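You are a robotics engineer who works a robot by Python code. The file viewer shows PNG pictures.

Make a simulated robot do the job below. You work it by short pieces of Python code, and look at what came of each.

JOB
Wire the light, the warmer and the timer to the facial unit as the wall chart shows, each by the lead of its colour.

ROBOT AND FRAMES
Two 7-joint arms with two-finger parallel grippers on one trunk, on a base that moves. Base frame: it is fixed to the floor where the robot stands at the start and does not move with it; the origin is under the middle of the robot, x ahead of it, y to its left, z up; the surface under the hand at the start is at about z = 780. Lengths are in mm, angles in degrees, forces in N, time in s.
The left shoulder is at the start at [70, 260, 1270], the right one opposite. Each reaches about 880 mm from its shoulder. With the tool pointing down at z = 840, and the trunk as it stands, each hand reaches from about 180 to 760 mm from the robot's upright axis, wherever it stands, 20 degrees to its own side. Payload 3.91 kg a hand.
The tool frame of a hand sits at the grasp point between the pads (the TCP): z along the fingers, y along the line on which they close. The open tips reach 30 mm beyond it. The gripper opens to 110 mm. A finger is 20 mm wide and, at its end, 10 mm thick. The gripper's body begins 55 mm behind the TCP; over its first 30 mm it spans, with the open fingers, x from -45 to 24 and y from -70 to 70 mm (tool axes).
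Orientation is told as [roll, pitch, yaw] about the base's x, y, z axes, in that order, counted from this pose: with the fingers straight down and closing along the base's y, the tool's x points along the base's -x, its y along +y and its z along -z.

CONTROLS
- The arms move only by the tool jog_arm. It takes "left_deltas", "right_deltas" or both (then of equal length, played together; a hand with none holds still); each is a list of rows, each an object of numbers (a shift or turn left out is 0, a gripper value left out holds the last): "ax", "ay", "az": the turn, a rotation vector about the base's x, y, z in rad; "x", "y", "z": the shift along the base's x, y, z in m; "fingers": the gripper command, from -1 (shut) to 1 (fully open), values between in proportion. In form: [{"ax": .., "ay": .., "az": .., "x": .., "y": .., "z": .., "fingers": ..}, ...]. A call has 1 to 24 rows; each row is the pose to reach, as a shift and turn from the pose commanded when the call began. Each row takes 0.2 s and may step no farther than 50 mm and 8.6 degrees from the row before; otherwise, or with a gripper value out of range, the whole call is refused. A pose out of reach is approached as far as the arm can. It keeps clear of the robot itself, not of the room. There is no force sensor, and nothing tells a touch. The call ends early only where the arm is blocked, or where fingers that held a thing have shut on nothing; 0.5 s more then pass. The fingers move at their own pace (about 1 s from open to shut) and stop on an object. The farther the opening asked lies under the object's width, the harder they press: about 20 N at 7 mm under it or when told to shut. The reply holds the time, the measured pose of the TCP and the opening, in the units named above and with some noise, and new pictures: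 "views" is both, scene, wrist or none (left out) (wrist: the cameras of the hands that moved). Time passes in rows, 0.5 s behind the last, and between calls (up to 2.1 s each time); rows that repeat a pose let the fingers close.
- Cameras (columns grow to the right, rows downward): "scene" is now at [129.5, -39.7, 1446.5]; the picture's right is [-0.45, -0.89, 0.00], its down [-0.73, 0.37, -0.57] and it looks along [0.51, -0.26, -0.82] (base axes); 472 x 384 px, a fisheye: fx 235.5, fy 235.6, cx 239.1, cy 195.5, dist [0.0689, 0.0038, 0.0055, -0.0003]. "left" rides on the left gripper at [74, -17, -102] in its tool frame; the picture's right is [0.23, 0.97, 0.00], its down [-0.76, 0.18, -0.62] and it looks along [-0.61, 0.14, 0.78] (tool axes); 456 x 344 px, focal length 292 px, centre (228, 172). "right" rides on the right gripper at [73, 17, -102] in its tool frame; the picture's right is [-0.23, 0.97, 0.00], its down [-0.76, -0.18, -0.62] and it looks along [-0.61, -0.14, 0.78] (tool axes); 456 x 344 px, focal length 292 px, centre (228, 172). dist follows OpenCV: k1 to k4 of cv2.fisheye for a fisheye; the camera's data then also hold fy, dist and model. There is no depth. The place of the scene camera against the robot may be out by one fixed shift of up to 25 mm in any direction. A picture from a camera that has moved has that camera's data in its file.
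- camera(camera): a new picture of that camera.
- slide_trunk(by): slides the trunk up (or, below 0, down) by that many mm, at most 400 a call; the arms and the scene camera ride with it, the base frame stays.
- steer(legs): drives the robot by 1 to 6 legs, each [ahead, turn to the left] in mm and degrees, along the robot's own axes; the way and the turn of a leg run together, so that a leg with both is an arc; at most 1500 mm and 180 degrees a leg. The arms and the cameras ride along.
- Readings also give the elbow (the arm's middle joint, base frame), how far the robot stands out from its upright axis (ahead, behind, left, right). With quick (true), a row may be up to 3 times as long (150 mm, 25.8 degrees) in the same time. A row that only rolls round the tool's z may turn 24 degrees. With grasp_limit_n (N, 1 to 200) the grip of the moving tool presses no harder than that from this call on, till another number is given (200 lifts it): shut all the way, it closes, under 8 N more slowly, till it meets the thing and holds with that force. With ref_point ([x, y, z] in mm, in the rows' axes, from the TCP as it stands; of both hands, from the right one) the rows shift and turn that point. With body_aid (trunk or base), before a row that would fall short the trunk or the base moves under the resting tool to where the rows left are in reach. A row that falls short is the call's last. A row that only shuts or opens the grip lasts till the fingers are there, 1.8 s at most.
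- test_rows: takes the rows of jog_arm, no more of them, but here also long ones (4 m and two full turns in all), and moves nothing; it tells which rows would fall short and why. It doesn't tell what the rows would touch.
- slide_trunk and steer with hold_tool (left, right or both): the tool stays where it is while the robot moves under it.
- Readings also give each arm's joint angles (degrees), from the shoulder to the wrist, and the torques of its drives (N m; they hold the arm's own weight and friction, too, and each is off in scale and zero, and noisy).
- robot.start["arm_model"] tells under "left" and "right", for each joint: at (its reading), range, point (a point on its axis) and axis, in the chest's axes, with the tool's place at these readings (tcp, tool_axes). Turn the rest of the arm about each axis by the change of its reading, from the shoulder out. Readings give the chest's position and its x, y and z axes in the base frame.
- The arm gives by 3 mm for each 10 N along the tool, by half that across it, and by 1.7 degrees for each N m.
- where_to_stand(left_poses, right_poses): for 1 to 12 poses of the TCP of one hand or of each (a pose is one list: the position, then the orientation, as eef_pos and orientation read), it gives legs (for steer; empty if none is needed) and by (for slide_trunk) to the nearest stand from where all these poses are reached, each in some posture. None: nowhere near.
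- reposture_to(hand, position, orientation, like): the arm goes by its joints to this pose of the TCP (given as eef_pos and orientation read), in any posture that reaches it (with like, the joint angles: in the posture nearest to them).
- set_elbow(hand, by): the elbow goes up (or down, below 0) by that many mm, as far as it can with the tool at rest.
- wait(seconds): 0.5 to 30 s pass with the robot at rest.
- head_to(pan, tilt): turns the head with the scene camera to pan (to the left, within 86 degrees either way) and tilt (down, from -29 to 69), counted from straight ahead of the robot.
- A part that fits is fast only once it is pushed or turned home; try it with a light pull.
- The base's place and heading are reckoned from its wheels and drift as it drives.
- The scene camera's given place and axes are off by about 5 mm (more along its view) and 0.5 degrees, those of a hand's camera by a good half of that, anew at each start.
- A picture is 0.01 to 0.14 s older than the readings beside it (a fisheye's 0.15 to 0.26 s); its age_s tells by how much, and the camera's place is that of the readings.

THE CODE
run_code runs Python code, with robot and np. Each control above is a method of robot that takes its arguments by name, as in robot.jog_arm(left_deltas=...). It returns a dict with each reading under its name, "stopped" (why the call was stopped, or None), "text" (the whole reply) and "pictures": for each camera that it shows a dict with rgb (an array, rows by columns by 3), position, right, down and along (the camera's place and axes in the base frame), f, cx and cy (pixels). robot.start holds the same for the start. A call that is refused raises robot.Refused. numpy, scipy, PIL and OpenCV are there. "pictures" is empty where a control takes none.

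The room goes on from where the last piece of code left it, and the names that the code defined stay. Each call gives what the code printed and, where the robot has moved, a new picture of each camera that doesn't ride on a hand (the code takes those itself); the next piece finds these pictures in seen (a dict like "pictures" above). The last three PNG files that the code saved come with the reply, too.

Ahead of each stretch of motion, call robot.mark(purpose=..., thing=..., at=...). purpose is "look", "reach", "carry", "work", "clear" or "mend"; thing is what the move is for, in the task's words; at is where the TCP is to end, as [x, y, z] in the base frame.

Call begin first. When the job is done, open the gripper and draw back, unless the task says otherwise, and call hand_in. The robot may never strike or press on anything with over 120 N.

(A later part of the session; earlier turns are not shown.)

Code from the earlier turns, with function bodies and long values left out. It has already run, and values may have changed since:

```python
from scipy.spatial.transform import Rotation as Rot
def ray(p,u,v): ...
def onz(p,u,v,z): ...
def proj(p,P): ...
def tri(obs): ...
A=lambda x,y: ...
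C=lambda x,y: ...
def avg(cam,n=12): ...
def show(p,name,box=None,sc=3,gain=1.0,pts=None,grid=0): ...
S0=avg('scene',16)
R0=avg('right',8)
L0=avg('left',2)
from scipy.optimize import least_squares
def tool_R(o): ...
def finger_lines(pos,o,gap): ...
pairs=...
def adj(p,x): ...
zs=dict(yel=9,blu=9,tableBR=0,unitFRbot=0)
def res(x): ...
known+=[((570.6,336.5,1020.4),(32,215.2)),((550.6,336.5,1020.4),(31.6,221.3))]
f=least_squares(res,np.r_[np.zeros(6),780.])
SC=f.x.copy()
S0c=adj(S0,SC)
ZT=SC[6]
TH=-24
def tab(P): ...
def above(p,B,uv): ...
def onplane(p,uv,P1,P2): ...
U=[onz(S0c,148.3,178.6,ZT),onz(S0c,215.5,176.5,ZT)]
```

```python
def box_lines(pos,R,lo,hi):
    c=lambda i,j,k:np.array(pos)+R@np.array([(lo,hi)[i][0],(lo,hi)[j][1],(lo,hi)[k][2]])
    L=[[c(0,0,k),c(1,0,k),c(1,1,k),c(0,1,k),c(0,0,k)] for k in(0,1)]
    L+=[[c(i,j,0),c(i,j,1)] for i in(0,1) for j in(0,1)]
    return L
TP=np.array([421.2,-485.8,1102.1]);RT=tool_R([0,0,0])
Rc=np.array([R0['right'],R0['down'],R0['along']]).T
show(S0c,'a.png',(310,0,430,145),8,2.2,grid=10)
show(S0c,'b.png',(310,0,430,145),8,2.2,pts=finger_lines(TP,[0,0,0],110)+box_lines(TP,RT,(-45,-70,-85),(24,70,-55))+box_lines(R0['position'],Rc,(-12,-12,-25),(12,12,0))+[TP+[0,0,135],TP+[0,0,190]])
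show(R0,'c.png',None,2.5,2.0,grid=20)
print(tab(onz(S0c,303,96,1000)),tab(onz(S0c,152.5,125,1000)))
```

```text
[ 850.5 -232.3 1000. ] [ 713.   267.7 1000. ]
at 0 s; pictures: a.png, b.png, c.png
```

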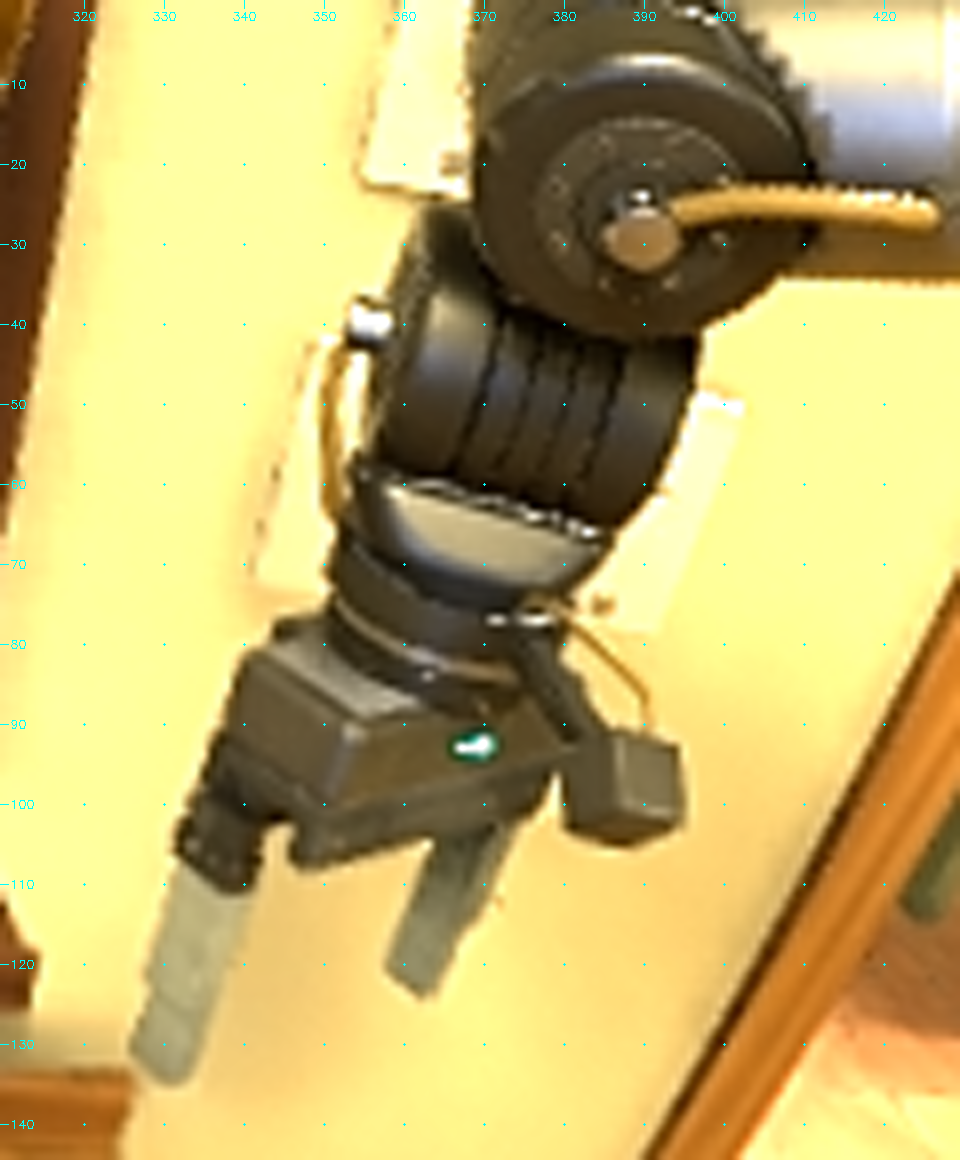

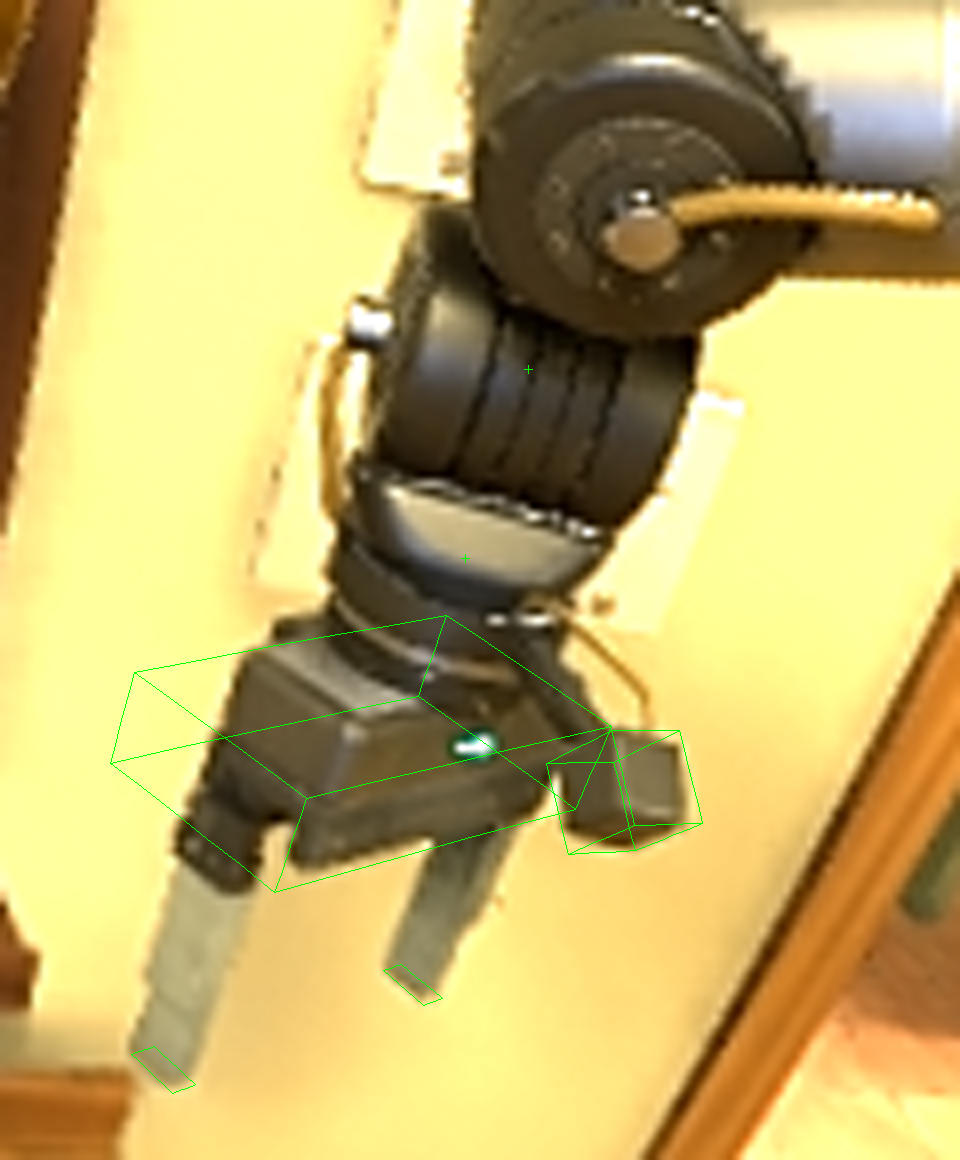

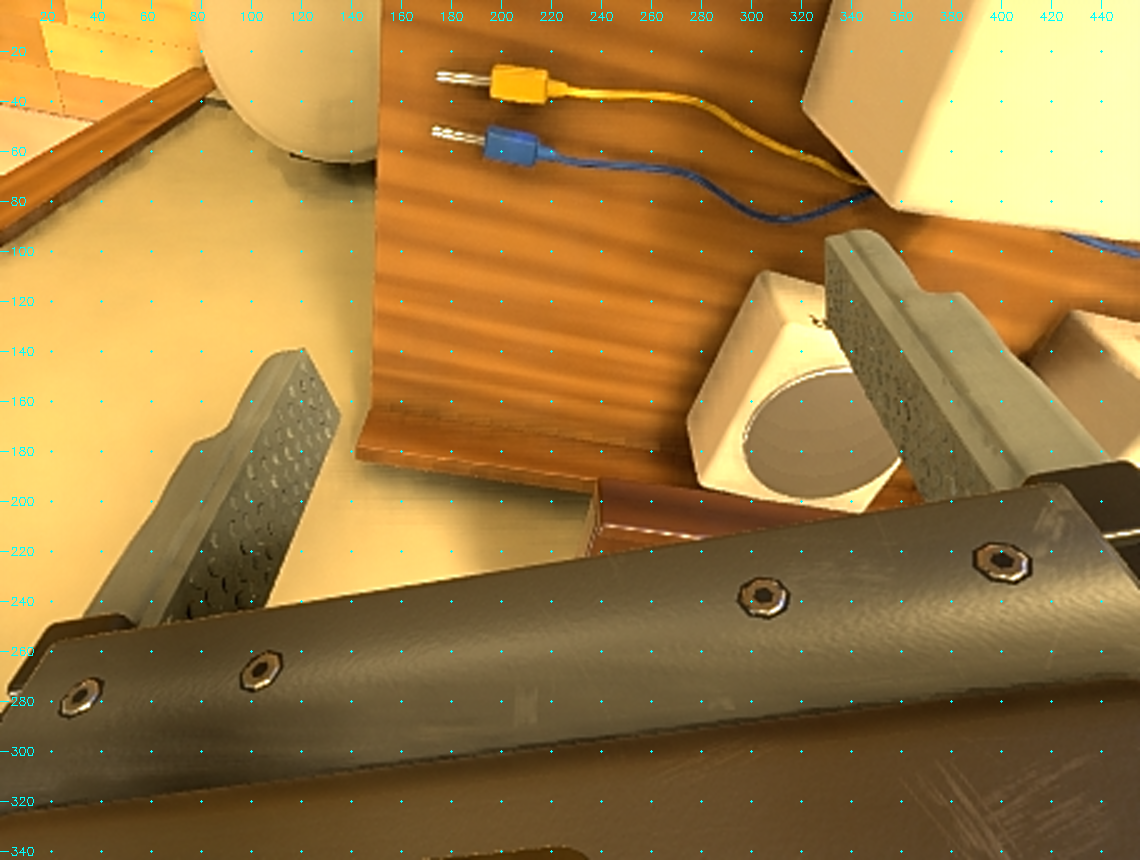

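```python
def rs(x):
    a,b,zt,zb,ar,br,zr=x
    W=lambda X,Y,Z:TP+RT@np.array([X,Y,Z])
    return np.r_[proj(S0c,W(-a,b,zt))-(340.5,80),proj(S0c,W(a,b,zt))-(353.5,90),proj(S0c,W(a,b,zb))-(350,102),proj(S0c,W(-a,b,zb))-(337.3,90.5),proj(S0c,W(ar,br,zr))-(347.3,108.5),(proj(R0,W(ar,br,zr))-(424,192))/3,(proj(R0,W(ar,-br,zr))-(20,255))/3]
f=least_squares(rs,[22,60,-105,-75,22,58,-55]);print(f.x,f.fun)
# finger outline from hand camera on the plane x=+10
for uv in [(330,94),(350,92),(369,116),(384,117),(442,184),(410,191),(453,184)]:
    d=RT.T@ray(R0,*uv);o=RT.T@(R0['position']-TP);print(uv,o+d*(10-o[0])/d[0])
def boxpts(lo,hi,st=6):
    g=[np.linspace(lo[i],hi[i],max(2,int(abs(hi[i]-lo[i])/st)+1)) for i in range(3)]
    P=np.array(np.meshgrid(*g,indexing='ij')).reshape(3,-1).T
    m=np.any(np.isclose(P,lo)|np.isclose(P,hi),1);return P[m]
def cylpts(r,z0,z1):
    return np.array([[r*np.cos(a),r*np.sin(a),z] for a in np.linspace(0,2*np.pi,24,endpoint=False) for z in np.linspace(z0,z1,max(2,int(abs(z1-z0)/10)+1))])
CAM={'left':(np.array([74,-17,-102.]),np.array([[0.23,0.97,0],[-0.76,0.18,-0.62],[-0.61,0.14,0.78]]).T),'right':(np.array([73,17,-102.]),np.array([[-0.23,0.97,0],[-0.76,-0.18,-0.62],[-0.61,-0.14,0.78]]).T)}
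def handparts(hand,gap):
    g=gap/2;H={}
    f=np.vstack([boxpts((-10,g,5),(10,g+10,30),5),boxpts((-10,g,-40),(10,g+14,5)),boxpts((-12,g-2,-75),(12,g+16,-40))])
    H['fing']=np.vstack([f,f*[1,-1,1]])
    H['body']=np.vstack([boxpts((-24,-56,-75),(24,56,-55)),boxpts((-24,-62,-106),(24,62,-75))])
    H['motor']=boxpts((-45,-30,-106),(-24,30,-62))
    H['cam']=CAM[hand][0]+boxpts((-13,-13,-26),(13,13,1))@CAM[hand][1].T
    H['wrist']=np.vstack([cylpts(37,-106,-150),cylpts(52,-155,-225),cylpts(60,-230,-305)])
    return H
ZT=775.
# boxes in table axes: centre-front u,v, yaw, width, depth, z0,z1
BX=dict(unit=(686,217,-1.4,260,142,ZT,ZT+106),timer=(474,284,1,109,112,ZT,ZT+106),light=(480,-82,3,129,110,ZT,ZT+149),warm=(698,-69,-4.5,120,124,ZT,ZT+72),shelf=(710,16,0,506,170,975,1003),wall=(850,0,0,2000,100,1003,2000),table=(400,11,0,766,460,ZT-300,ZT))
def sd(P,b):
    u,v,yaw,w,d,z0,z1=b;c,s_=np.cos(np.radians(yaw)),np.sin(np.radians(yaw))
    x=(P[:,0]-u)*c+(P[:,1]-v)*s_-d/2;y=-(P[:,0]-u)*s_+(P[:,1]-v)*c
    q=np.abs(np.c_[x,y,P[:,2]-(z0+z1)/2])-[d/2,w/2,(z1-z0)/2]
    return np.linalg.norm(np.maximum(q,0),axis=1)+np.minimum(q.max(1),0)
def HR(yaw,tilt,roll,flip=False):
    # pin direction yaw; tilt>0: hand leans back from the pin; roll>0: hand's top leans to the right of the pin direction
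    R=(Rot.from_euler('z',yaw,degrees=True)*Rot.from_euler('x',roll,degrees=True)*Rot.from_euler('y',-tilt,degrees=True)*Rot.from_euler('z',180 if flip else 0,degrees=True)).as_matrix()
    return R@np.diag([-1.,1,-1])
_hp={}
def clear(hand,tcp,R,gap,skip=()):
    key=(hand,round(gap))
    if key not in _hp:
        H=handparts(hand,round(gap));_hp[key]=(np.vstack(list(H.values())),np.concatenate([[k]*len(v) for k,v in H.items()]))
    P,N=_hp[key];W=np.array(tcp)+P@R.T;best=(999,'','')
    for n,b in BX.items():
        d=sd(W,b)
        if n in skip: d=np.where(N=='fing',999,d)
        i=d.argmin()
        if d[i]<best[0]:best=(round(float(d[i]),1),n,str(N[i]))
    return best
SK=dict(A=('unit',92),C=('unit',-30),D=('unit',-91),T=('timer',0),L=('light',0),W=('warm',0))
def sock(k):
    b=BX[SK[k][0]];a=np.radians(b[2]);return np.array([b[0]-np.sin(a)*SK[k][1],b[1]+np.cos(a)*SK[k][1],ZT+33]),b[2]
GZ=23
for k,hand in (('A','left'),('C','left'),('D','left'),('T','left'),('L','right'),('W','right')):
    S,yaw=sock(k);d=np.array([np.cos(np.radians(yaw)),np.sin(np.radians(yaw)),0])
    for flip in(False,True):
        out=[]
        for tilt in(0,5,10,15,20,25,30,40,50):
            best=None
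            for roll in range(-60,61,10):
                R=HR(yaw,tilt,roll,flip)
                c=min(clear(hand,S-d*s_-R[:,2]*GZ,R,26,skip=(SK[k][0],'table')) for s_ in(16,33,50))
                if best is None or c[0]-abs(roll)*.05>best[0]:best=(c[0]-abs(roll)*.05,tilt,roll,c)
            out.append(best[1:])
        print(k,flip,out)
```

```text
[  21.1   55.7 -103.9  -75.8   21.3   50.2  -56.6] [-0.4  0.2  0.6 -0.1  0.2 -0.8 -0.4  0.8  2.  -0.4  1.5 -0.3  1.7 -0.2]
(330, 94) [10.  49.3 19.8]
(350, 92) [10.  57.3 17.8]
(369, 116) [10.  57.3 -4.3]
(384, 117) [10.  61.6 -7. ]
(442, 184) [ 10.   61.5 -44.5]
(410, 191) [ 10.   53.2 -45.2]
(453, 184) [ 10.   63.9 -45.1]
A False [(0, -60, (8.6, 'unit', 'body')), (5, -60, (10.4, 'unit', 'body')), (10, -60, (13.0, 'unit', 'body')), (15, -60, (13.1, 'timer', 'body')), (20, -60, (6.0, 'timer', 'body')), (25, -60, (0.4, 'timer', 'body')), (30, -60, (-2.4, 'timer', 'body')), (40, -60, (-11.7, 'timer', 'body')), (50, -60, (-31.2, 'timer', 'cam'))]
A True [(0, -60, (8.6, 'unit', 'body')), (5, -60, (10.4, 'unit', 'body')), (10, -60, (13.0, 'unit', 'body')), (15, -60, (13.1, 'timer', 'body')), (20, -60, (6.0, 'timer', 'body')), (25, -60, (0.4, 'timer', 'body')), (30, -60, (-2.4, 'timer', 'body')), (40, -60, (-11.8, 'timer', 'motor')), (50, -60, (-24.8, 'timer', 'motor'))]
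C False [(0, 10, (-9.9, 'shelf', 'wrist')), (5, 0, (4.5, 'shelf', 'wrist')), (10, 0, (9.9, 'unit', 'body')), (15, 10, (7.7, 'timer', 'body')), (20, 20, (6.9, 'unit', 'motor')), (25, 30, (11.1, 'unit', 'motor')), (30, 30, (19.5, 'unit', 'motor')), (40, 40, (26.2, 'light', 'wrist')), (50, 40, (18.5, 'timer', 'body'))]
C True [(0, -30, (-8.0, 'unit', 'body')), (5, 0, (4.5, 'shelf', 'wrist')), (10, 30, (5.9, 'unit', 'body')), (15, 40, (13.0, 'unit', 'body')), (20, 40, (19.7, 'shelf', 'cam')), (25, 40, (21.8, 'shelf', 'cam')), (30, 40, (22.4, 'light', 'wrist')), (40, 40, (26.2, 'light', 'wrist')), (50, 40, (18.5, 'timer', 'body'))]
D False [(0, 30, (-7.2, 'shelf', 'wrist')), (5, 0, (5.9, 'shelf', 'wrist')), (10, 0, (9.9, 'unit', 'body')), (15, 0, (15.6, 'unit', 'body')), (20, 0, (21.8, 'unit', 'body')), (25, 0, (25.6, 'unit', 'motor')), (30, 0, (30.3, 'unit', 'motor')), (40, 0, (39.2, 'timer', 'body')), (50, 10, (40.3, 'table', 'cam'))]
D True [(0, 30, (-7.2, 'shelf', 'wrist')), (5, 0, (5.9, 'shelf', 'wrist')), (10, -20, (5.9, 'unit', 'body')), (15, -20, (9.6, 'shelf', 'cam')), (20, -20, (9.6, 'timer', 'body')), (25, 30, (11.5, 'light', 'wrist')), (30, 20, (23.3, 'shelf', 'cam')), (40, 10, (47.8, 'unit', 'body')), (50, 10, (47.6, 'table', 'motor'))]
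T False [(0, 0, (5.0, 'timer', 'body')), (5, 0, (6.8, 'timer', 'body')), (10, 0, (9.9, 'timer', 'body')), (15, 0, (15.6, 'timer', 'body')), (20, 0, (21.8, 'timer', 'body')), (25, 0, (25.6, 'timer', 'motor')), (30, 0, (30.3, 'timer', 'motor')), (40, 0, (41.8, 'timer', 'motor')), (50, 0, (54.6, 'timer', 'motor'))]
T True [(0, 0, (5.0, 'timer', 'body')), (5, 0, (6.8, 'timer', 'body')), (10, 0, (9.9, 'timer', 'body')), (15, 0, (15.6, 'timer', 'body')), (20, 0, (21.8, 'timer', 'body')), (25, 0, (28.3, 'timer', 'body')), (30, 0, (34.8, 'timer', 'body')), (40, 0, (47.8, 'timer', 'body')), (50, 0, (60.3, 'timer', 'body'))]
L False [(0, -60, (-8.0, 'light', 'body')), (5, -60, (-3.8, 'light', 'motor')), (10, -60, (-1.3, 'light', 'motor')), (15, -60, (1.3, 'light', 'motor')), (20, 0, (2.8, 'light', 'motor')), (25, 0, (11.1, 'light', 'motor')), (30, 0, (19.5, 'light', 'motor')), (40, 0, (36.2, 'light', 'motor')), (50, 0, (52.2, 'light', 'motor'))]
L True [(0, 0, (-8.0, 'light', 'body')), (5, 0, (-1.1, 'light', 'body')), (10, 0, (5.9, 'light', 'body')), (15, 0, (13.0, 'light', 'body')), (20, 0, (20.1, 'light', 'body')), (25, 40, (27.2, 'light', 'body')), (30, 40, (32.6, 'light', 'cam')), (40, 0, (37.6, 'light', 'cam')), (50, 0, (55.6, 'light', 'cam'))]
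W False [(0, 60, (1.0, 'light', 'cam')), (5, 0, (-8.2, 'shelf', 'wrist')), (10, -30, (1.8, 'shelf', 'wrist')), (15, -50, (10.9, 'light', 'body')), (20, -60, (6.3, 'unit', 'wrist')), (25, -60, (-1.0, 'light', 'body')), (30, -60, (-8.7, 'light', 'body')), (40, -60, (-20.7, 'light', 'body')), (50, -60, (-33.0, 'light', 'body'))]
W True [(0, 60, (3.8, 'light', 'motor')), (5, 10, (-5.7, 'shelf', 'wrist')), (10, -40, (0.8, 'light', 'motor')), (15, -50, (-3.6, 'light', 'motor')), (20, -60, (-6.6, 'light', 'motor')), (25, -60, (-11.4, 'light', 'motor')), (30, -60, (-16.8, 'light', 'motor')), (40, -60, (-27.4, 'light', 'motor')), (50, -60, (-37.6, 'light', 'motor'))]
at 0 s; pictures: none, as the robot has not moved
```

```python
AM=robot.start['arm_model']
def rotm(a,t):
    K=np.array([[0,-a[2],a[1]],[a[2],0,-a[0]],[-a[1],a[0],0]]);return np.eye(3)+np.sin(t)*K+(1-np.cos(t))*K@K
AMn={h:dict(at=np.array(m['at']),ax=np.array([np.array(a)/np.linalg.norm(a) for a in m['axis']]),pt=np.array(m['point']),tcp=np.array(m['tcp']),R=np.array(m['tool_axes']).T,rg=np.array(m['range'])) for h,m in AM.items()}
def fk(h,q):
    m=AMn[h];R=np.eye(3);t=np.zeros(3);pts=[];axs=[]
    for i in range(7):
        p=m['pt'][i];pts.append(R@p+t);axs.append(R@m['ax'][i])
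        Ri=rotm(m['ax'][i],np.radians(q[i]-m['at'][i]));t=t+R@(p-Ri@p);R=R@Ri
    return R@m['tcp']+t,R@m['R'],np.array(pts),np.array(axs)
def ik(h,P,R,q0,it=60):
    q=np.array(q0,float);rg=AMn[h]['rg']
    for _ in range(it):
        p,Rq,pts,axs=fk(h,q);e=np.r_[(P-p)/300,Rot.from_matrix(R@Rq.T).as_rotvec()]
        if np.linalg.norm(e)<1e-3:return q
        J=np.vstack([np.cross(axs,p-pts).T/300,axs.T])
        dq=J.T@np.linalg.solve(J@J.T+2e-3*np.eye(6),e);dq*=min(1,0.4/np.abs(dq).max())
        q=np.clip(q+np.degrees(dq),rg[:,0],rg[:,1])
    return None
rng=np.random.default_rng(0)
def sols(h,P,R,n=40):
    rg=AMn[h]['rg'];S=[ik(h,P,R,rng.uniform(rg[:,0],rg[:,1])) for _ in range(n)];S=[q for q in S if q is not None]
    return sorted(S,key=lambda q:-np.minimum(q-rg[:,0],rg[:,1]-q).min())
keys=[('BL','left',(635,153,783),(90,15,-8)),('W','left',(682,-69,808),(-4.5,15,-50)),('YL','left',(625,185,783),(90,10,-5)),('A','left',(674,309,808),(0,10,0)),('RL','left',(435,268,783),(90,10,-10)),('C','left',(672,188,808),(0,10,0)),
('BR','right',(645,-298,783),(-90,15,0)),('D','right',(670,127,808),(0,15,0)),('YR','right',(611,-297,783),(-90,15,0)),('T','right',(460,285,808),(0,15,10)),('RR','right',(442,-279,783),(-90,30,0)),('L','right',(440,-81,808),(3,30,0))]
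for adv,tz in((50,1270),(50,1200)):
  print(adv,tz)
  for n,h,P,o in keys:
    R=HR(*o);Pt=np.array(P)-R[:,2]*GZ-[adv,0,tz];S=sols(h,Pt,R,30)
    print(n,len(S),*( [S[0].round(),fk(h,S[0])[2][3].round(),'j7',round(min(q[6] for q in S)),round(max(q[6] for q in S))] if S else []))
print([tab(onz(S0c,235,315,z)) for z in(100,200,300)])
print([tab(onz(S0c,*uv,0)) for uv in((145,311),(178,296))],tab(onz(S0c,36,263,850)))
```

```text
50 1270
BL 7 [  31.    2.  -35.   75.    9. -101.  113.] [ 288.  252. -310.] j7 -128 172
W 11 [ 62.   8. -92.  53. -25.  12. 132.] [ 403.  283. -181.] j7 -129 172
YL 12 [  78.   11. -113.   68.  -68.  -12. -120.] [435. 305. -92.] j7 -132 172
A 12 [ 35.   2.  -9.  68.  62. -97. -55.] [ 314.  271. -291.] j7 -150 106
RL 9 [  -4.   -6.   11.  120.  -46. -108.  122.] [  72.  225. -378.] j7 -89 130
C 9 [ 35.  -4. -22.  68.  61. -97. -40.] [ 310.  223. -291.] j7 -62 134
BR 13 [  77.   17. -114.   57.  -71.   -7. -136.] [ 429. -341.  -93.] j7 -136 170
D 0
YR 15 [  26.   10.  -19.   81.    7. -107.   96.] [ 262. -314. -323.] j7 -137 153
T 0
RR 5 [  80.   10. -132.  104.  -80.  -17.  -80.] [ 437. -306.  -85.] j7 -81 -76
L 10 [ 16.  21. -62. 122. -15. -96.  77.] [ 186. -372. -343.] j7 -133 96
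50 1200
BL 7 [  89.    4. -121.   73.  -72.   -5. -107.] [449. 257. -26.] j7 -114 114
W 7 [ 67.  13. -90.  66. -30.   6. 138.] [ 416.  314. -146.] j7 95 172
YL 8 [  88.   12. -117.   79.  -70.   -5. -111.] [445. 314. -26.] j7 -119 111
A 7 [  96.   29. -129.   81.  -49.    3.  144.] [411. 425.  18.] j7 -165 144
RL 5 [  90.   26. -128.  130.  -72.  -31.  -76.] [421. 404. -19.] j7 -76 -75
C 10 [  84.   20. -102.   76.  -69.  -10.  145.] [432. 364. -43.] j7 -32 168
BR 8 [  90.   18. -125.   70.  -69.    3. -125.] [ 438. -350.  -17.] j7 -125 98
D 0
YR 4 [  86.   23. -114.   79.  -77.   -7. -123.] [ 427. -384.  -36.] j7 -126 -123
T 0
RR 2 [  89.   12. -129.  116.  -84.  -11.  -74.] [ 444. -315.  -29.] j7 -74 -71
L 9 [  24.   21.  -69.  131.    7. -109.   61.] [ 228. -367. -328.] j7 60 63
[array([286.5,  47.4, 100. ]), array([274.6,  45.6, 200. ]), array([262.6,  43.9, 300. ])]
[array([319.7, 591. ,   0. ]), array([417.6, 388.9,   0. ])] [315.4 648.4 850. ]
at 0 s; pictures: none, as the robot has not moved
```

```python
def ikbest(h,P,R,q0,it=120):
    # solution near q0, pushed along the self-motion away from the limits
    q=ik(h,P,R,q0,100)
    if q is None:return None
    rg=AMn[h]['rg']
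    for _ in range(25):
        p,Rq,pts,axs=fk(h,q);J=np.vstack([np.cross(axs,p-pts).T/300,axs.T]);n=np.linalg.svd(J)[2][-1]
        cost=lambda q:np.sum(np.exp(-(q-rg[:,0])/8)+np.exp(-(rg[:,1]-q)/8))
        c=[ik(h,P,R,np.clip(q+s_*3*n,rg[:,0],rg[:,1]),10) for s_ in(1,-1)];c=[x for x in c if x is not None and cost(x)<cost(q)-1e-3]
        if not c:break
        q=min(c,key=cost)
    return q
def marg(h,q):
    rg=AMn[h]['rg'];m=np.minimum(q-rg[:,0],rg[:,1]-q);return int(m.min()),int(m.argmin()+1)
def tochest(P,R,psi,adv,tz,side=0):
    Z=Rot.from_euler('z',-psi,degrees=True).as_matrix();return Z@(np.array(P)-[adv,side,tz]),Z@R
KR=[('BL',(635,153,783),(90,15,-8)),('D',(670,127,808),(0,15,0)),('YL',(625,185,783),(90,10,-5)),('A',(674,309,808),(0,10,0)),('RL',(445,190,783),(90,10,0)),('RL0',(435,268,783),(90,10,-10)),('C',(672,188,808),(0,10,0)),('T',(460,285,808),(0,15,10))]
KL=[('BR',(645,-298,783),(-90,15,0)),('W',(682,-69,808),(-4.5,15,-50)),('YR',(611,-297,783),(-90,15,0)),('YRp',(600,-400,830),(-90,15,0)),('T',(430,285,808),(0,15,0)),('RR',(442,-279,783),(-90,30,0)),('L',(440,-81,808),(3,30,0)),('A',(674,309,808),(0,10,0))]
def scan(h,K,psi,adv,tz,side=0):
    o_=[]
    for n,P,o in K:
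        R=HR(*o);Pc,Rc_=tochest(np.array(P)-R[:,2]*GZ,R,psi,adv,tz,side)
        j7=130+(o[0]-psi)*(1 if h=='left' else -1)
        q=ikbest(h,Pc,Rc_,[90,25,-115,80,-65,0,np.clip(j7,-170,170)])
        o_.append(n+':'+('--' if q is None else '%d(j%d)'%marg(h,q)))
    print(h,psi,adv,tz,' '.join(o_))
import time;t0=time.time()
for psi in(24,35,45,55):
    for adv,tz in((0,1270),(80,1270),(80,1180)): scan('right',KR,psi,adv,tz)
for psi in(-15,-25,-35,-45):
    for adv,tz in((0,1270),(80,1270),(80,1180)): scan('left',KL,psi,adv,tz)
print(time.time()-t0)
```

```text
right 24 0 1270 BL:36(j5) D:15(j5) YL:26(j2) A:-- RL:27(j2) RL0:14(j2) C:5(j3) T:10(j2)
right 24 80 1270 BL:35(j5) D:3(j7) YL:28(j5) A:-- RL:23(j2) RL0:9(j2) C:8(j5) T:9(j2)
right 24 80 1180 BL:30(j5) D:-- YL:28(j5) A:-- RL:22(j2) RL0:7(j2) C:0(j7) T:--
right 35 0 1270 BL:37(j5) D:9(j5) YL:33(j5) A:-- RL:29(j5) RL0:25(j5) C:12(j5) T:17(j2)
right 35 80 1270 BL:35(j5) D:-- YL:30(j5) A:9(j2) RL:27(j5) RL0:18(j2) C:0(j7) T:13(j6)
right 35 80 1180 BL:29(j5) D:-- YL:27(j5) A:3(j5) RL:25(j5) RL0:16(j2) C:-- T:--
right 45 0 1270 BL:39(j3) D:2(j7) YL:34(j5) A:13(j7) RL:28(j5) RL0:25(j5) C:7(j7) T:14(j6)
right 45 80 1270 BL:36(j5) D:-- YL:32(j5) A:3(j5) RL:26(j5) RL0:21(j5) C:-- T:10(j6)
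right 45 80 1180 BL:29(j5) D:-- YL:26(j5) A:-- RL:17(j4) RL0:18(j7) C:-- T:--
right 55 0 1270 BL:41(j3) D:-- YL:35(j5) A:9(j5) RL:28(j4) RL0:23(j5) C:-- T:12(j6)
right 55 80 1270 BL:32(j4) D:-- YL:33(j5) A:-- RL:21(j4) RL0:19(j5) C:-- T:8(j6)
right 55 80 1180 BL:21(j4) D:-- YL:24(j5) A:-- RL:8(j4) RL0:7(j7) C:-- T:--
left -15 0 1270 BR:-- W:40(j7) YR:-- YRp:-- T:13(j7) RR:19(j2) L:9(j6) A:31(j5)
left -15 80 1270 BR:-- W:38(j7) YR:-- YRp:-- T:4(j4) RR:19(j2) L:-- A:29(j5)
left -15 80 1180 BR:-- W:32(j7) YR:-- YRp:-- T:-- RR:17(j2) L:-- A:21(j5)
left -25 0 1270 BR:-- W:38(j7) YR:-- YRp:-- T:10(j4) RR:31(j2) L:-- A:32(j5)
left -25 80 1270 BR:9(j2) W:37(j7) YR:14(j2) YRp:-- T:2(j4) RR:28(j2) L:-- A:32(j5)
left -25 80 1180 BR:16(j2) W:31(j7) YR:19(j2) YRp:-- T:-- RR:27(j2) L:-- A:19(j5)
left -35 0 1270 BR:21(j2) W:37(j7) YR:27(j2) YRp:-- T:8(j4) RR:43(j3) L:-- A:36(j5)
left -35 80 1270 BR:30(j2) W:34(j7) YR:31(j2) YRp:11(j2) T:1(j4) RR:39(j2) L:-- A:34(j7)
left -35 80 1180 BR:30(j5) W:28(j7) YR:30(j5) YRp:16(j2) T:-- RR:32(j4) L:-- A:24(j5)
left -45 0 1270 BR:36(j3) W:34(j7) YR:36(j3) YRp:28(j2) T:9(j4) RR:41(j4) L:-- A:38(j7)
left -45 80 1270 BR:36(j5) W:30(j7) YR:36(j5) YRp:30(j5) T:-- RR:35(j4) L:-- A:33(j4)
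left -45 80 1180 BR:31(j5) W:24(j7) YR:29(j5) YRp:28(j5) T:-- RR:23(j4) L:-- A:24(j4)
2.0431933403015137
at 0 s; pictures: none, as the robot has not moved
```

```python
from scipy.spatial.transform import Slerp
ZB=Rot.from_euler('z',TH,degrees=True).as_matrix()   # table axes -> base axes
def tabp(p):
    q=dict(p)
    for k in('position','right','down','along'): q[k]=ZB.T@np.array(p[k])
    return q
def ori(Rt): return Rot.from_matrix(ZB@Rt@np.diag([-1.,1,-1])).as_euler('xyz',degrees=True)
CMD={h:[ZB.T@np.array(robot.start[h+'_eef_pos']),ZB.T@tool_R([0,0,0]),110.] for h in('left','right')}
LAST=robot.start
def row(h,P,R,g=None):
    P0,R0_,_=CMD[h];d=ZB@(np.array(P)-P0)/1000;a=ZB@Rot.from_matrix(R@R0_.T).as_rotvec()
    r=dict(x=float(d[0]),y=float(d[1]),z=float(d[2]),ax=float(a[0]),ay=float(a[1]),az=float(a[2]))
    if g is not None:r['fingers']=float(np.clip(g/55-1,-1,1))
    return r
Rg=HR(90,15,-5)
print(robot.test_rows(right_deltas=[row('right',(605,90,1000),Rg),row('right',np.array((635,153,783))-Rg[:,2]*GZ,Rg),row('right',(640,127,830),HR(0,15,0))])['text'])
ps=[robot.camera(camera='right')['pictures']['right'] for _ in range(4)]
for p in ps: print(np.round(p['position'],2).tolist(),np.round(p['along'],4).tolist(),p['f'])
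q0=np.array(robot.start['right_joint angles'])
Pc,Rc_=tochest((605,90,1000),Rg,24,0,1270)
for seed in([90,25,-115,80,-65,0,60],[110,35,-125,80,-65,0,60],[70,15,-100,80,-65,-20,60]):
    q1=ik('right',Pc,Rc_,seed);print(q1,fk('right',q1)[2][3])
q1=ikbest('right',Pc,Rc_,[90,25,-115,80,-65,0,60]);print(q1)
for t in np.linspace(0,1,9):
    p,R,pts,_=fk('right',q0+(q1-q0)*t);print(ZB.T@p+[0,0,1270],ZB.T@R[:,2],ZB.T@pts[3]+[0,0,1270])
```

```text
right hand would fall short: row 1, 2, 3 (row 1: joint 1, 2 at its end (1 is at the shoulder); short by 85.0 mm and 15.0 degrees; another posture of the arm reaches the last pose; with body_aid the robot looks for a place from which the rows are in reach)
[348.2, -468.2, 1205.8] [0.6071, -0.1437, -0.7815] 292.2
[348.2, -468.2, 1205.8] [0.6071, -0.1437, -0.7815] 292.2
[348.2, -468.2, 1205.8] [0.6071, -0.1437, -0.7815] 292.2
[348.2, -468.2, 1205.8] [0.6071, -0.1437, -0.7815] 292.2
[  94.7   28.4 -101.2   93.9  -65.7   -1.3   89.1] [ 416.5 -413.2   22.7]
[  99.4   27.3 -109.7   95.   -59.1    1.6   91.7] [ 416.4 -407.8   46.9]
[ 85.2  28.6 -84.1  91.6 -78.3  -7.9  84.6] [ 415.7 -414.5  -25.6]
[ 102.5   26.2 -115.5   95.6  -54.4    3.4   93.5]
[ 581.4 -273.5 1103.6] [-0.  0. -1.] [ 418.2 -433.7 1448.8]
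[ 576.4 -337.7 1079.5] [ 0.   0.1 -1. ] [ 369.5 -503.2 1403.3]
[ 565.9 -346.1 1024.8] [ 0.1  0.3 -1. ] [ 346.1 -540.1 1329.2]
[ 562.5 -296.   966.3] [ 0.   0.5 -0.9] [ 355.7 -539.4 1249.2]
[ 564.5 -203.6  928.2] [-0.1  0.6 -0.8] [ 395.3 -503.  1187.3]
[564.9 -97.  918.9] [-0.1  0.6 -0.8] [ 452.  -438.8 1162.1]
[563.1  -3.5 931.6] [-0.2  0.5 -0.8] [ 507.3 -358.6 1181.9]
[571.2  60.1 957.2] [-0.1  0.4 -0.9] [ 542.5 -274.9 1243.2]
[ 605.1   89.8 1000. ] [ 0.1  0.3 -1. ] [ 543.8 -198.3 1333.1]
at 0 s; pictures: scene
```

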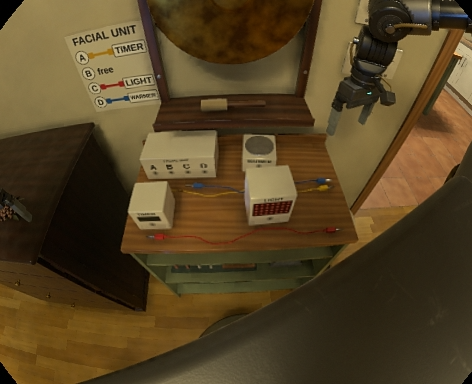

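```python
for tgt,o in(((560,40,1100),(90,15,0)),((540,20,1050),(90,15,0)),((560,40,1100),(90,0,0)),((520,60,1080),(90,0,0))):
  Pc,Rc_=tochest(tgt,HR(*o),24,0,1270)
  for seed in([85,28,-84,91,-78,-8,84],[102,26,-115,95,-54,3,93],[125,20,-145,95,-30,3,93]):
    q1=ik('right',Pc,Rc_,seed)
    if q1 is None: continue
    T=np.array([ZB.T@fk('right',q0+(q1-q0)*t)[0]+[0,0,1270] for t in np.linspace(0,1,21)])
    print(tgt,o,q1.round(),T[T[:,2].argmin()],T[:,0].max().round())
```

```text
(560, 40, 1100) (90, 15, 0) [ 98.  36. -83. 107. -84.   8.  97.] [ 559.2 -210.3  996.6] 581.0
(560, 40, 1100) (90, 15, 0) [ 114.   35. -110.  109.  -63.   14.  101.] [ 553.1 -162.8  996.4] 581.0
(560, 40, 1100) (90, 15, 0) [ 130.   26. -139.  111.  -35.   19.  107.] [ 544.4 -171.5  989.8] 581.0
(540, 20, 1050) (90, 15, 0) [ 89.  39. -80. 114. -84.   1.  99.] [ 541.8 -193.2  977.9] 581.0
(540, 20, 1050) (90, 15, 0) [ 109.   38. -112.  116.  -60.    6.  102.] [ 537.1 -172.5  977.7] 581.0
(540, 20, 1050) (90, 15, 0) [ 126.   28. -142.  117.  -33.   10.  107.] [ 526.  -133.4  971.6] 581.0
(560, 40, 1100) (90, 0, 0) [ 109.   26. -101.  100.  -84.   16.   98.] [ 541.8 -169.7  973.4] 581.0
(560, 40, 1100) (90, 0, 0) [ 116.   24. -113.  102.  -73.   21.  100.] [ 537.5 -181.2  974.6] 581.0
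(560, 40, 1100) (90, 0, 0) [ 130.   15. -140.  105.  -45.   28.  108.] [ 527.2 -150.8  974.1] 581.0
(520, 60, 1080) (90, 0, 0) [105.  23. -98. 106. -84.  13. 107.] [ 526.2 -153.4  970.3] 581.0
(520, 60, 1080) (90, 0, 0) [ 113.   21. -111.  108.  -72.   17.  109.] [ 525.7 -164.   973.4] 581.0
(520, 60, 1080) (90, 0, 0) [ 128.   13. -137.  110.  -44.   23.  116.] [ 520.5 -136.   976.9] 581.0
at 0 s; pictures: none, as the robot has not moved
```

```python
def B(P): return [round(float(x),1) for x in ZB@np.array(P,float)]
def status(r,h):
    print('t',r['t'],'stop',r['stopped'],'| tab',ZB.T@np.array(r[h+'_eef_pos']),'err',ZB.T@np.array(r[h+'_eef_pos'])-CMD[h][0],'rot err',np.degrees(Rot.from_matrix(ZB.T@tool_R(r[h+'_orientation'])@CMD[h][1].T).as_rotvec()),'gap',r[h+'_finger_gap'])
    print(' q',r[h+'_joint angles'],'tq',r[h+'_joint torques'],'elbow',ZB.T@np.array(r[h+'_elbow']),'chest',r['chest position'],r['robot x, y, heading'])
robot.mark(purpose='reach',thing='plug of the blue lead',at=B((635,147,805)))
Rg=HR(90,15,0)
LAST=robot.reposture_to(hand='right',position=B((560,40,1100)),orientation=ori(Rg).tolist(),like=[114,35,-110,109,-63,14,101])
CMD['right']=[np.array((560,40,1100.)),Rg,110.]
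print(LAST['text']);status(LAST,'right')
V={'r0':tabp(R0),'s0':tabp(S0c)}
V['r1']=tabp(avg('right',6));show(V['r1'],'a.png',None,2.5,1.3,grid=20)
```

```text
t: 5.2
left_eef_pos: [560.8, 401.3, 1050.3]
left_orientation: [0.0, -0.1, 0.0]
left_finger_gap: 110.1
left_joint angles: [105.1, 45.2, -108.0, 85.6, -83.6, 11.1, 129.4]
left_joint torques: [28.28, -4.11, 9.03, -0.92, 0.16, -0.03, 0.01]
left_elbow: [348.7, 506.9, 1337.5]
right_eef_pos: [528.6, -191.1, 1099.2]
right_orientation: [0.0, -14.9, 65.9]
right_finger_gap: 109.9
right_joint angles: [111.5, 35.5, -106.0, 109.1, -66.0, 13.2, 100.2]
right_joint torques: [20.8, -2.05, 7.54, -1.68, 0.48, -0.14, -0.05]
right_elbow: [374.4, -455.2, 1381.3]
trunk travel left (down, up): [-780.0, 160.0]
robot x, y, heading: [1.4, 0.3, 0.2]
stands out: [614.0, 284.0, 586.0, 528.0]
chest position: [0.6, 0.2, 1270.4]
chest axes: [[1.0, 0.0, -0.0001], [0.0, 1.0, 0.0002], [0.0001, -0.0002, 1.0]]
head pan, tilt: [-26.6, 54.9]
t 5.2 stop None | tab [ 560.6   40.4 1099.2] err [ 0.6  0.4 -0.8] rot err [-0.1  0.  -0.1] gap 109.9
 q [111.5, 35.5, -106.0, 109.1, -66.0, 13.2, 100.2] tq [20.8, -2.05, 7.54, -1.68, 0.48, -0.14, -0.05] elbow [ 527.2 -263.6 1381.3] chest [0.6, 0.2, 1270.4] [1.4, 0.3, 0.2]
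at 5 s; pictures: scene, a.png
```

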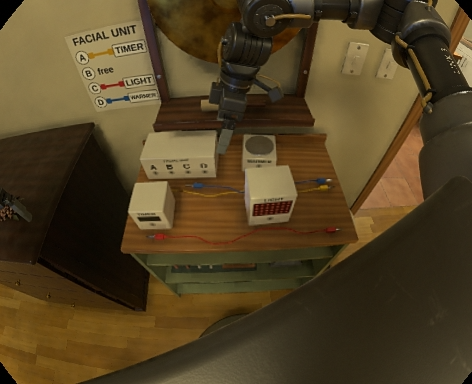

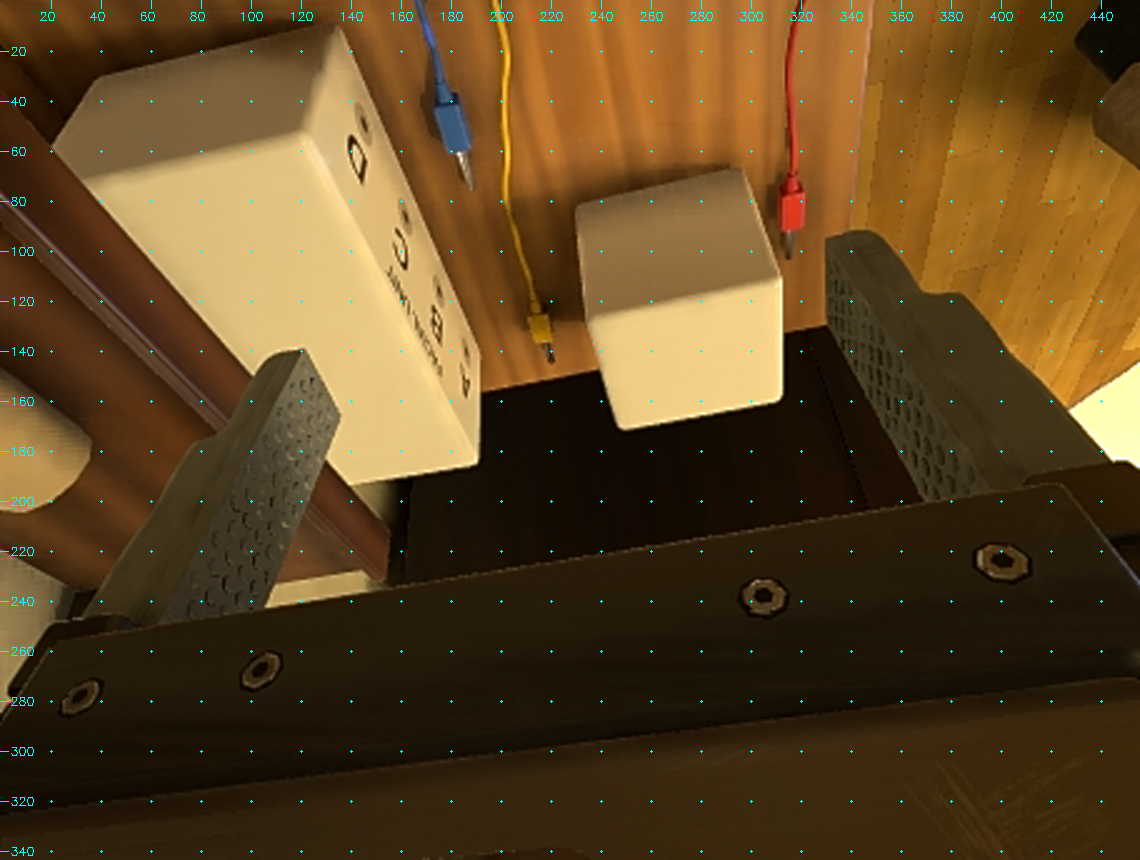

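```python
p=V['r1']
for n,uv in dict(YL=(216,130),BL=(181,50),RL=(316.5,85)).items(): print(n,onz(p,*uv,783))
def bxl(b):
    u,v,yaw,w,d,z0,z1=b;return box_lines((u,v,0),Rot.from_euler('z',yaw,degrees=True).as_matrix(),(0,-w/2,z0),(d,w/2,z1))
show(p,'a.png',(110,0,250,200),6,1.2,grid=10)
show(p,'b.png',(220,50,350,180),7,1.2,grid=10)
show(p,'c.png',None,2.5,1.2,pts=sum([bxl(BX[k]) for k in('unit','timer','shelf')],[])+finger_lines(ZB.T@np.array(LAST['right_eef_pos']),[0,-14.9,89.9],110))
print(tri([(p,316.5,85),(V['s0'],158.5,236)]),tri([(p,181,50),(V['s0'],197.3,185)]))
```

```text
YL [629.8 329.4 783. ]
BL [637.4 160.4 783. ]
RL [444.  275.3 783. ]
(array([444.2, 266.7, 788.6]), [array([ 0.8, -2.2]), array([-0.9, -0.7])]) (array([633.6, 152.2, 792.8]), [array([ 0.3, -2.1]), array([-0.6, -0.5])])
at 5 s; pictures: a.png, b.png, c.png
```

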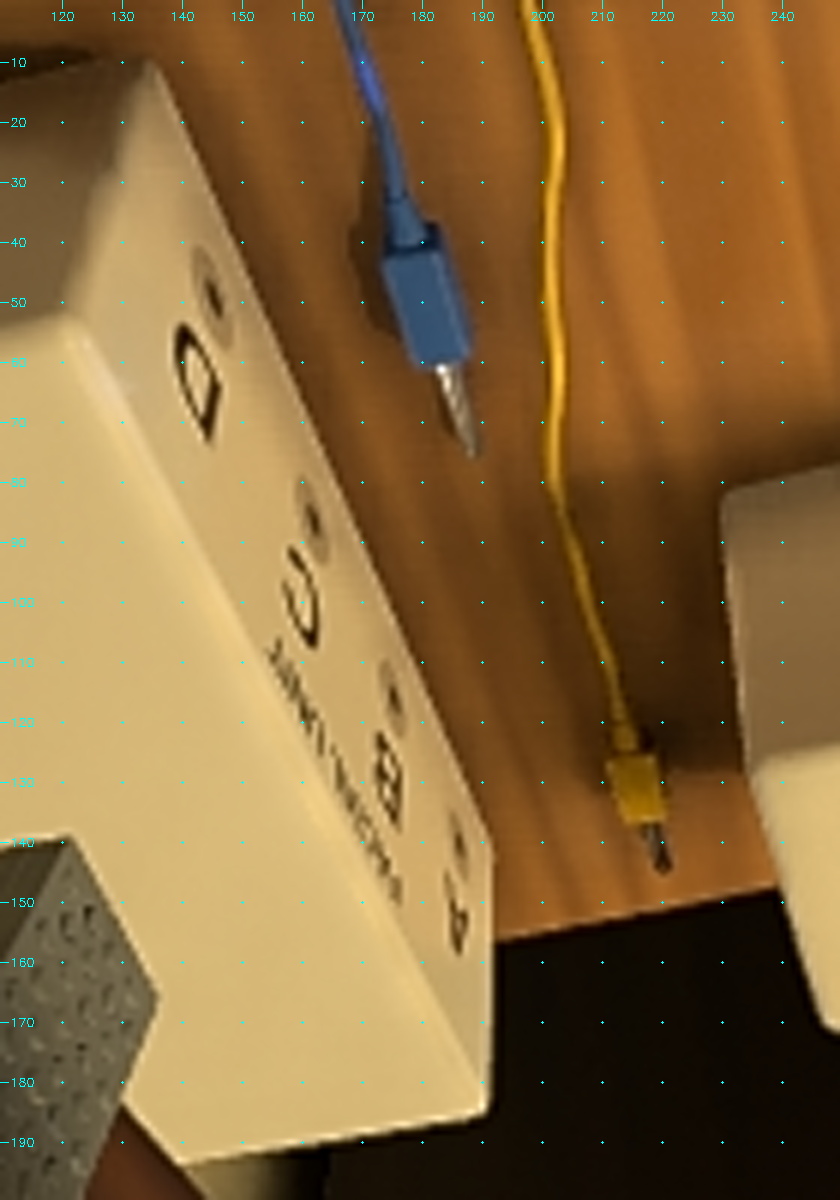

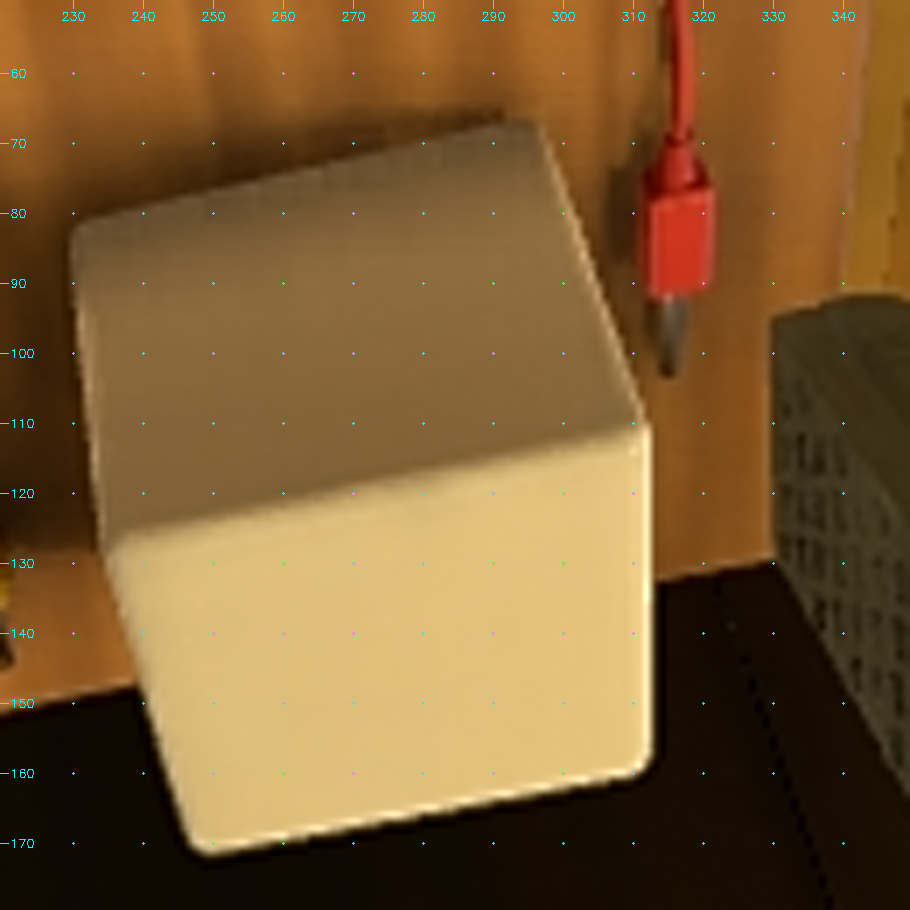

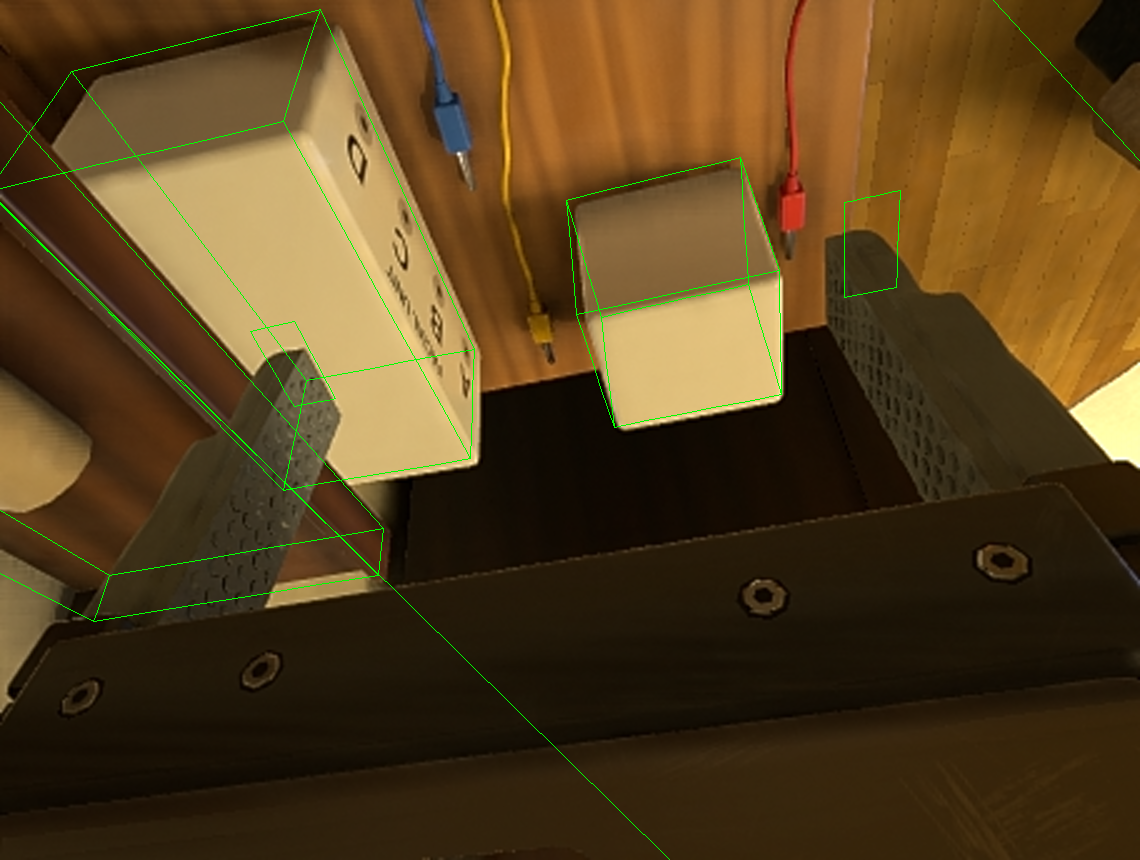

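```python
S1=avg('scene',12);V['s1']=tabp(adj(S1,SC))
TP1=ZB.T@np.array(LAST['right_eef_pos']);RT1=ZB.T@tool_R(LAST['right_orientation'])
show(V['s1'],'a.png',(190,10,300,160),8,2.4,grid=10)
show(V['s1'],'b.png',(190,10,300,160),8,2.4,pts=box_lines(TP1,RT1,(-45,-30,-106),(-24,30,-62))+box_lines(TP1,RT1,(-21,-56,-104),(21,56,-76))+box_lines(TP1,RT1,(-10,55,-40),(10,65,30)))
show(V['r1'],'c.png',(90,80,400,210),4.5,1.8,grid=10)
```

```text
at 5 s; pictures: a.png, b.png, c.png
```

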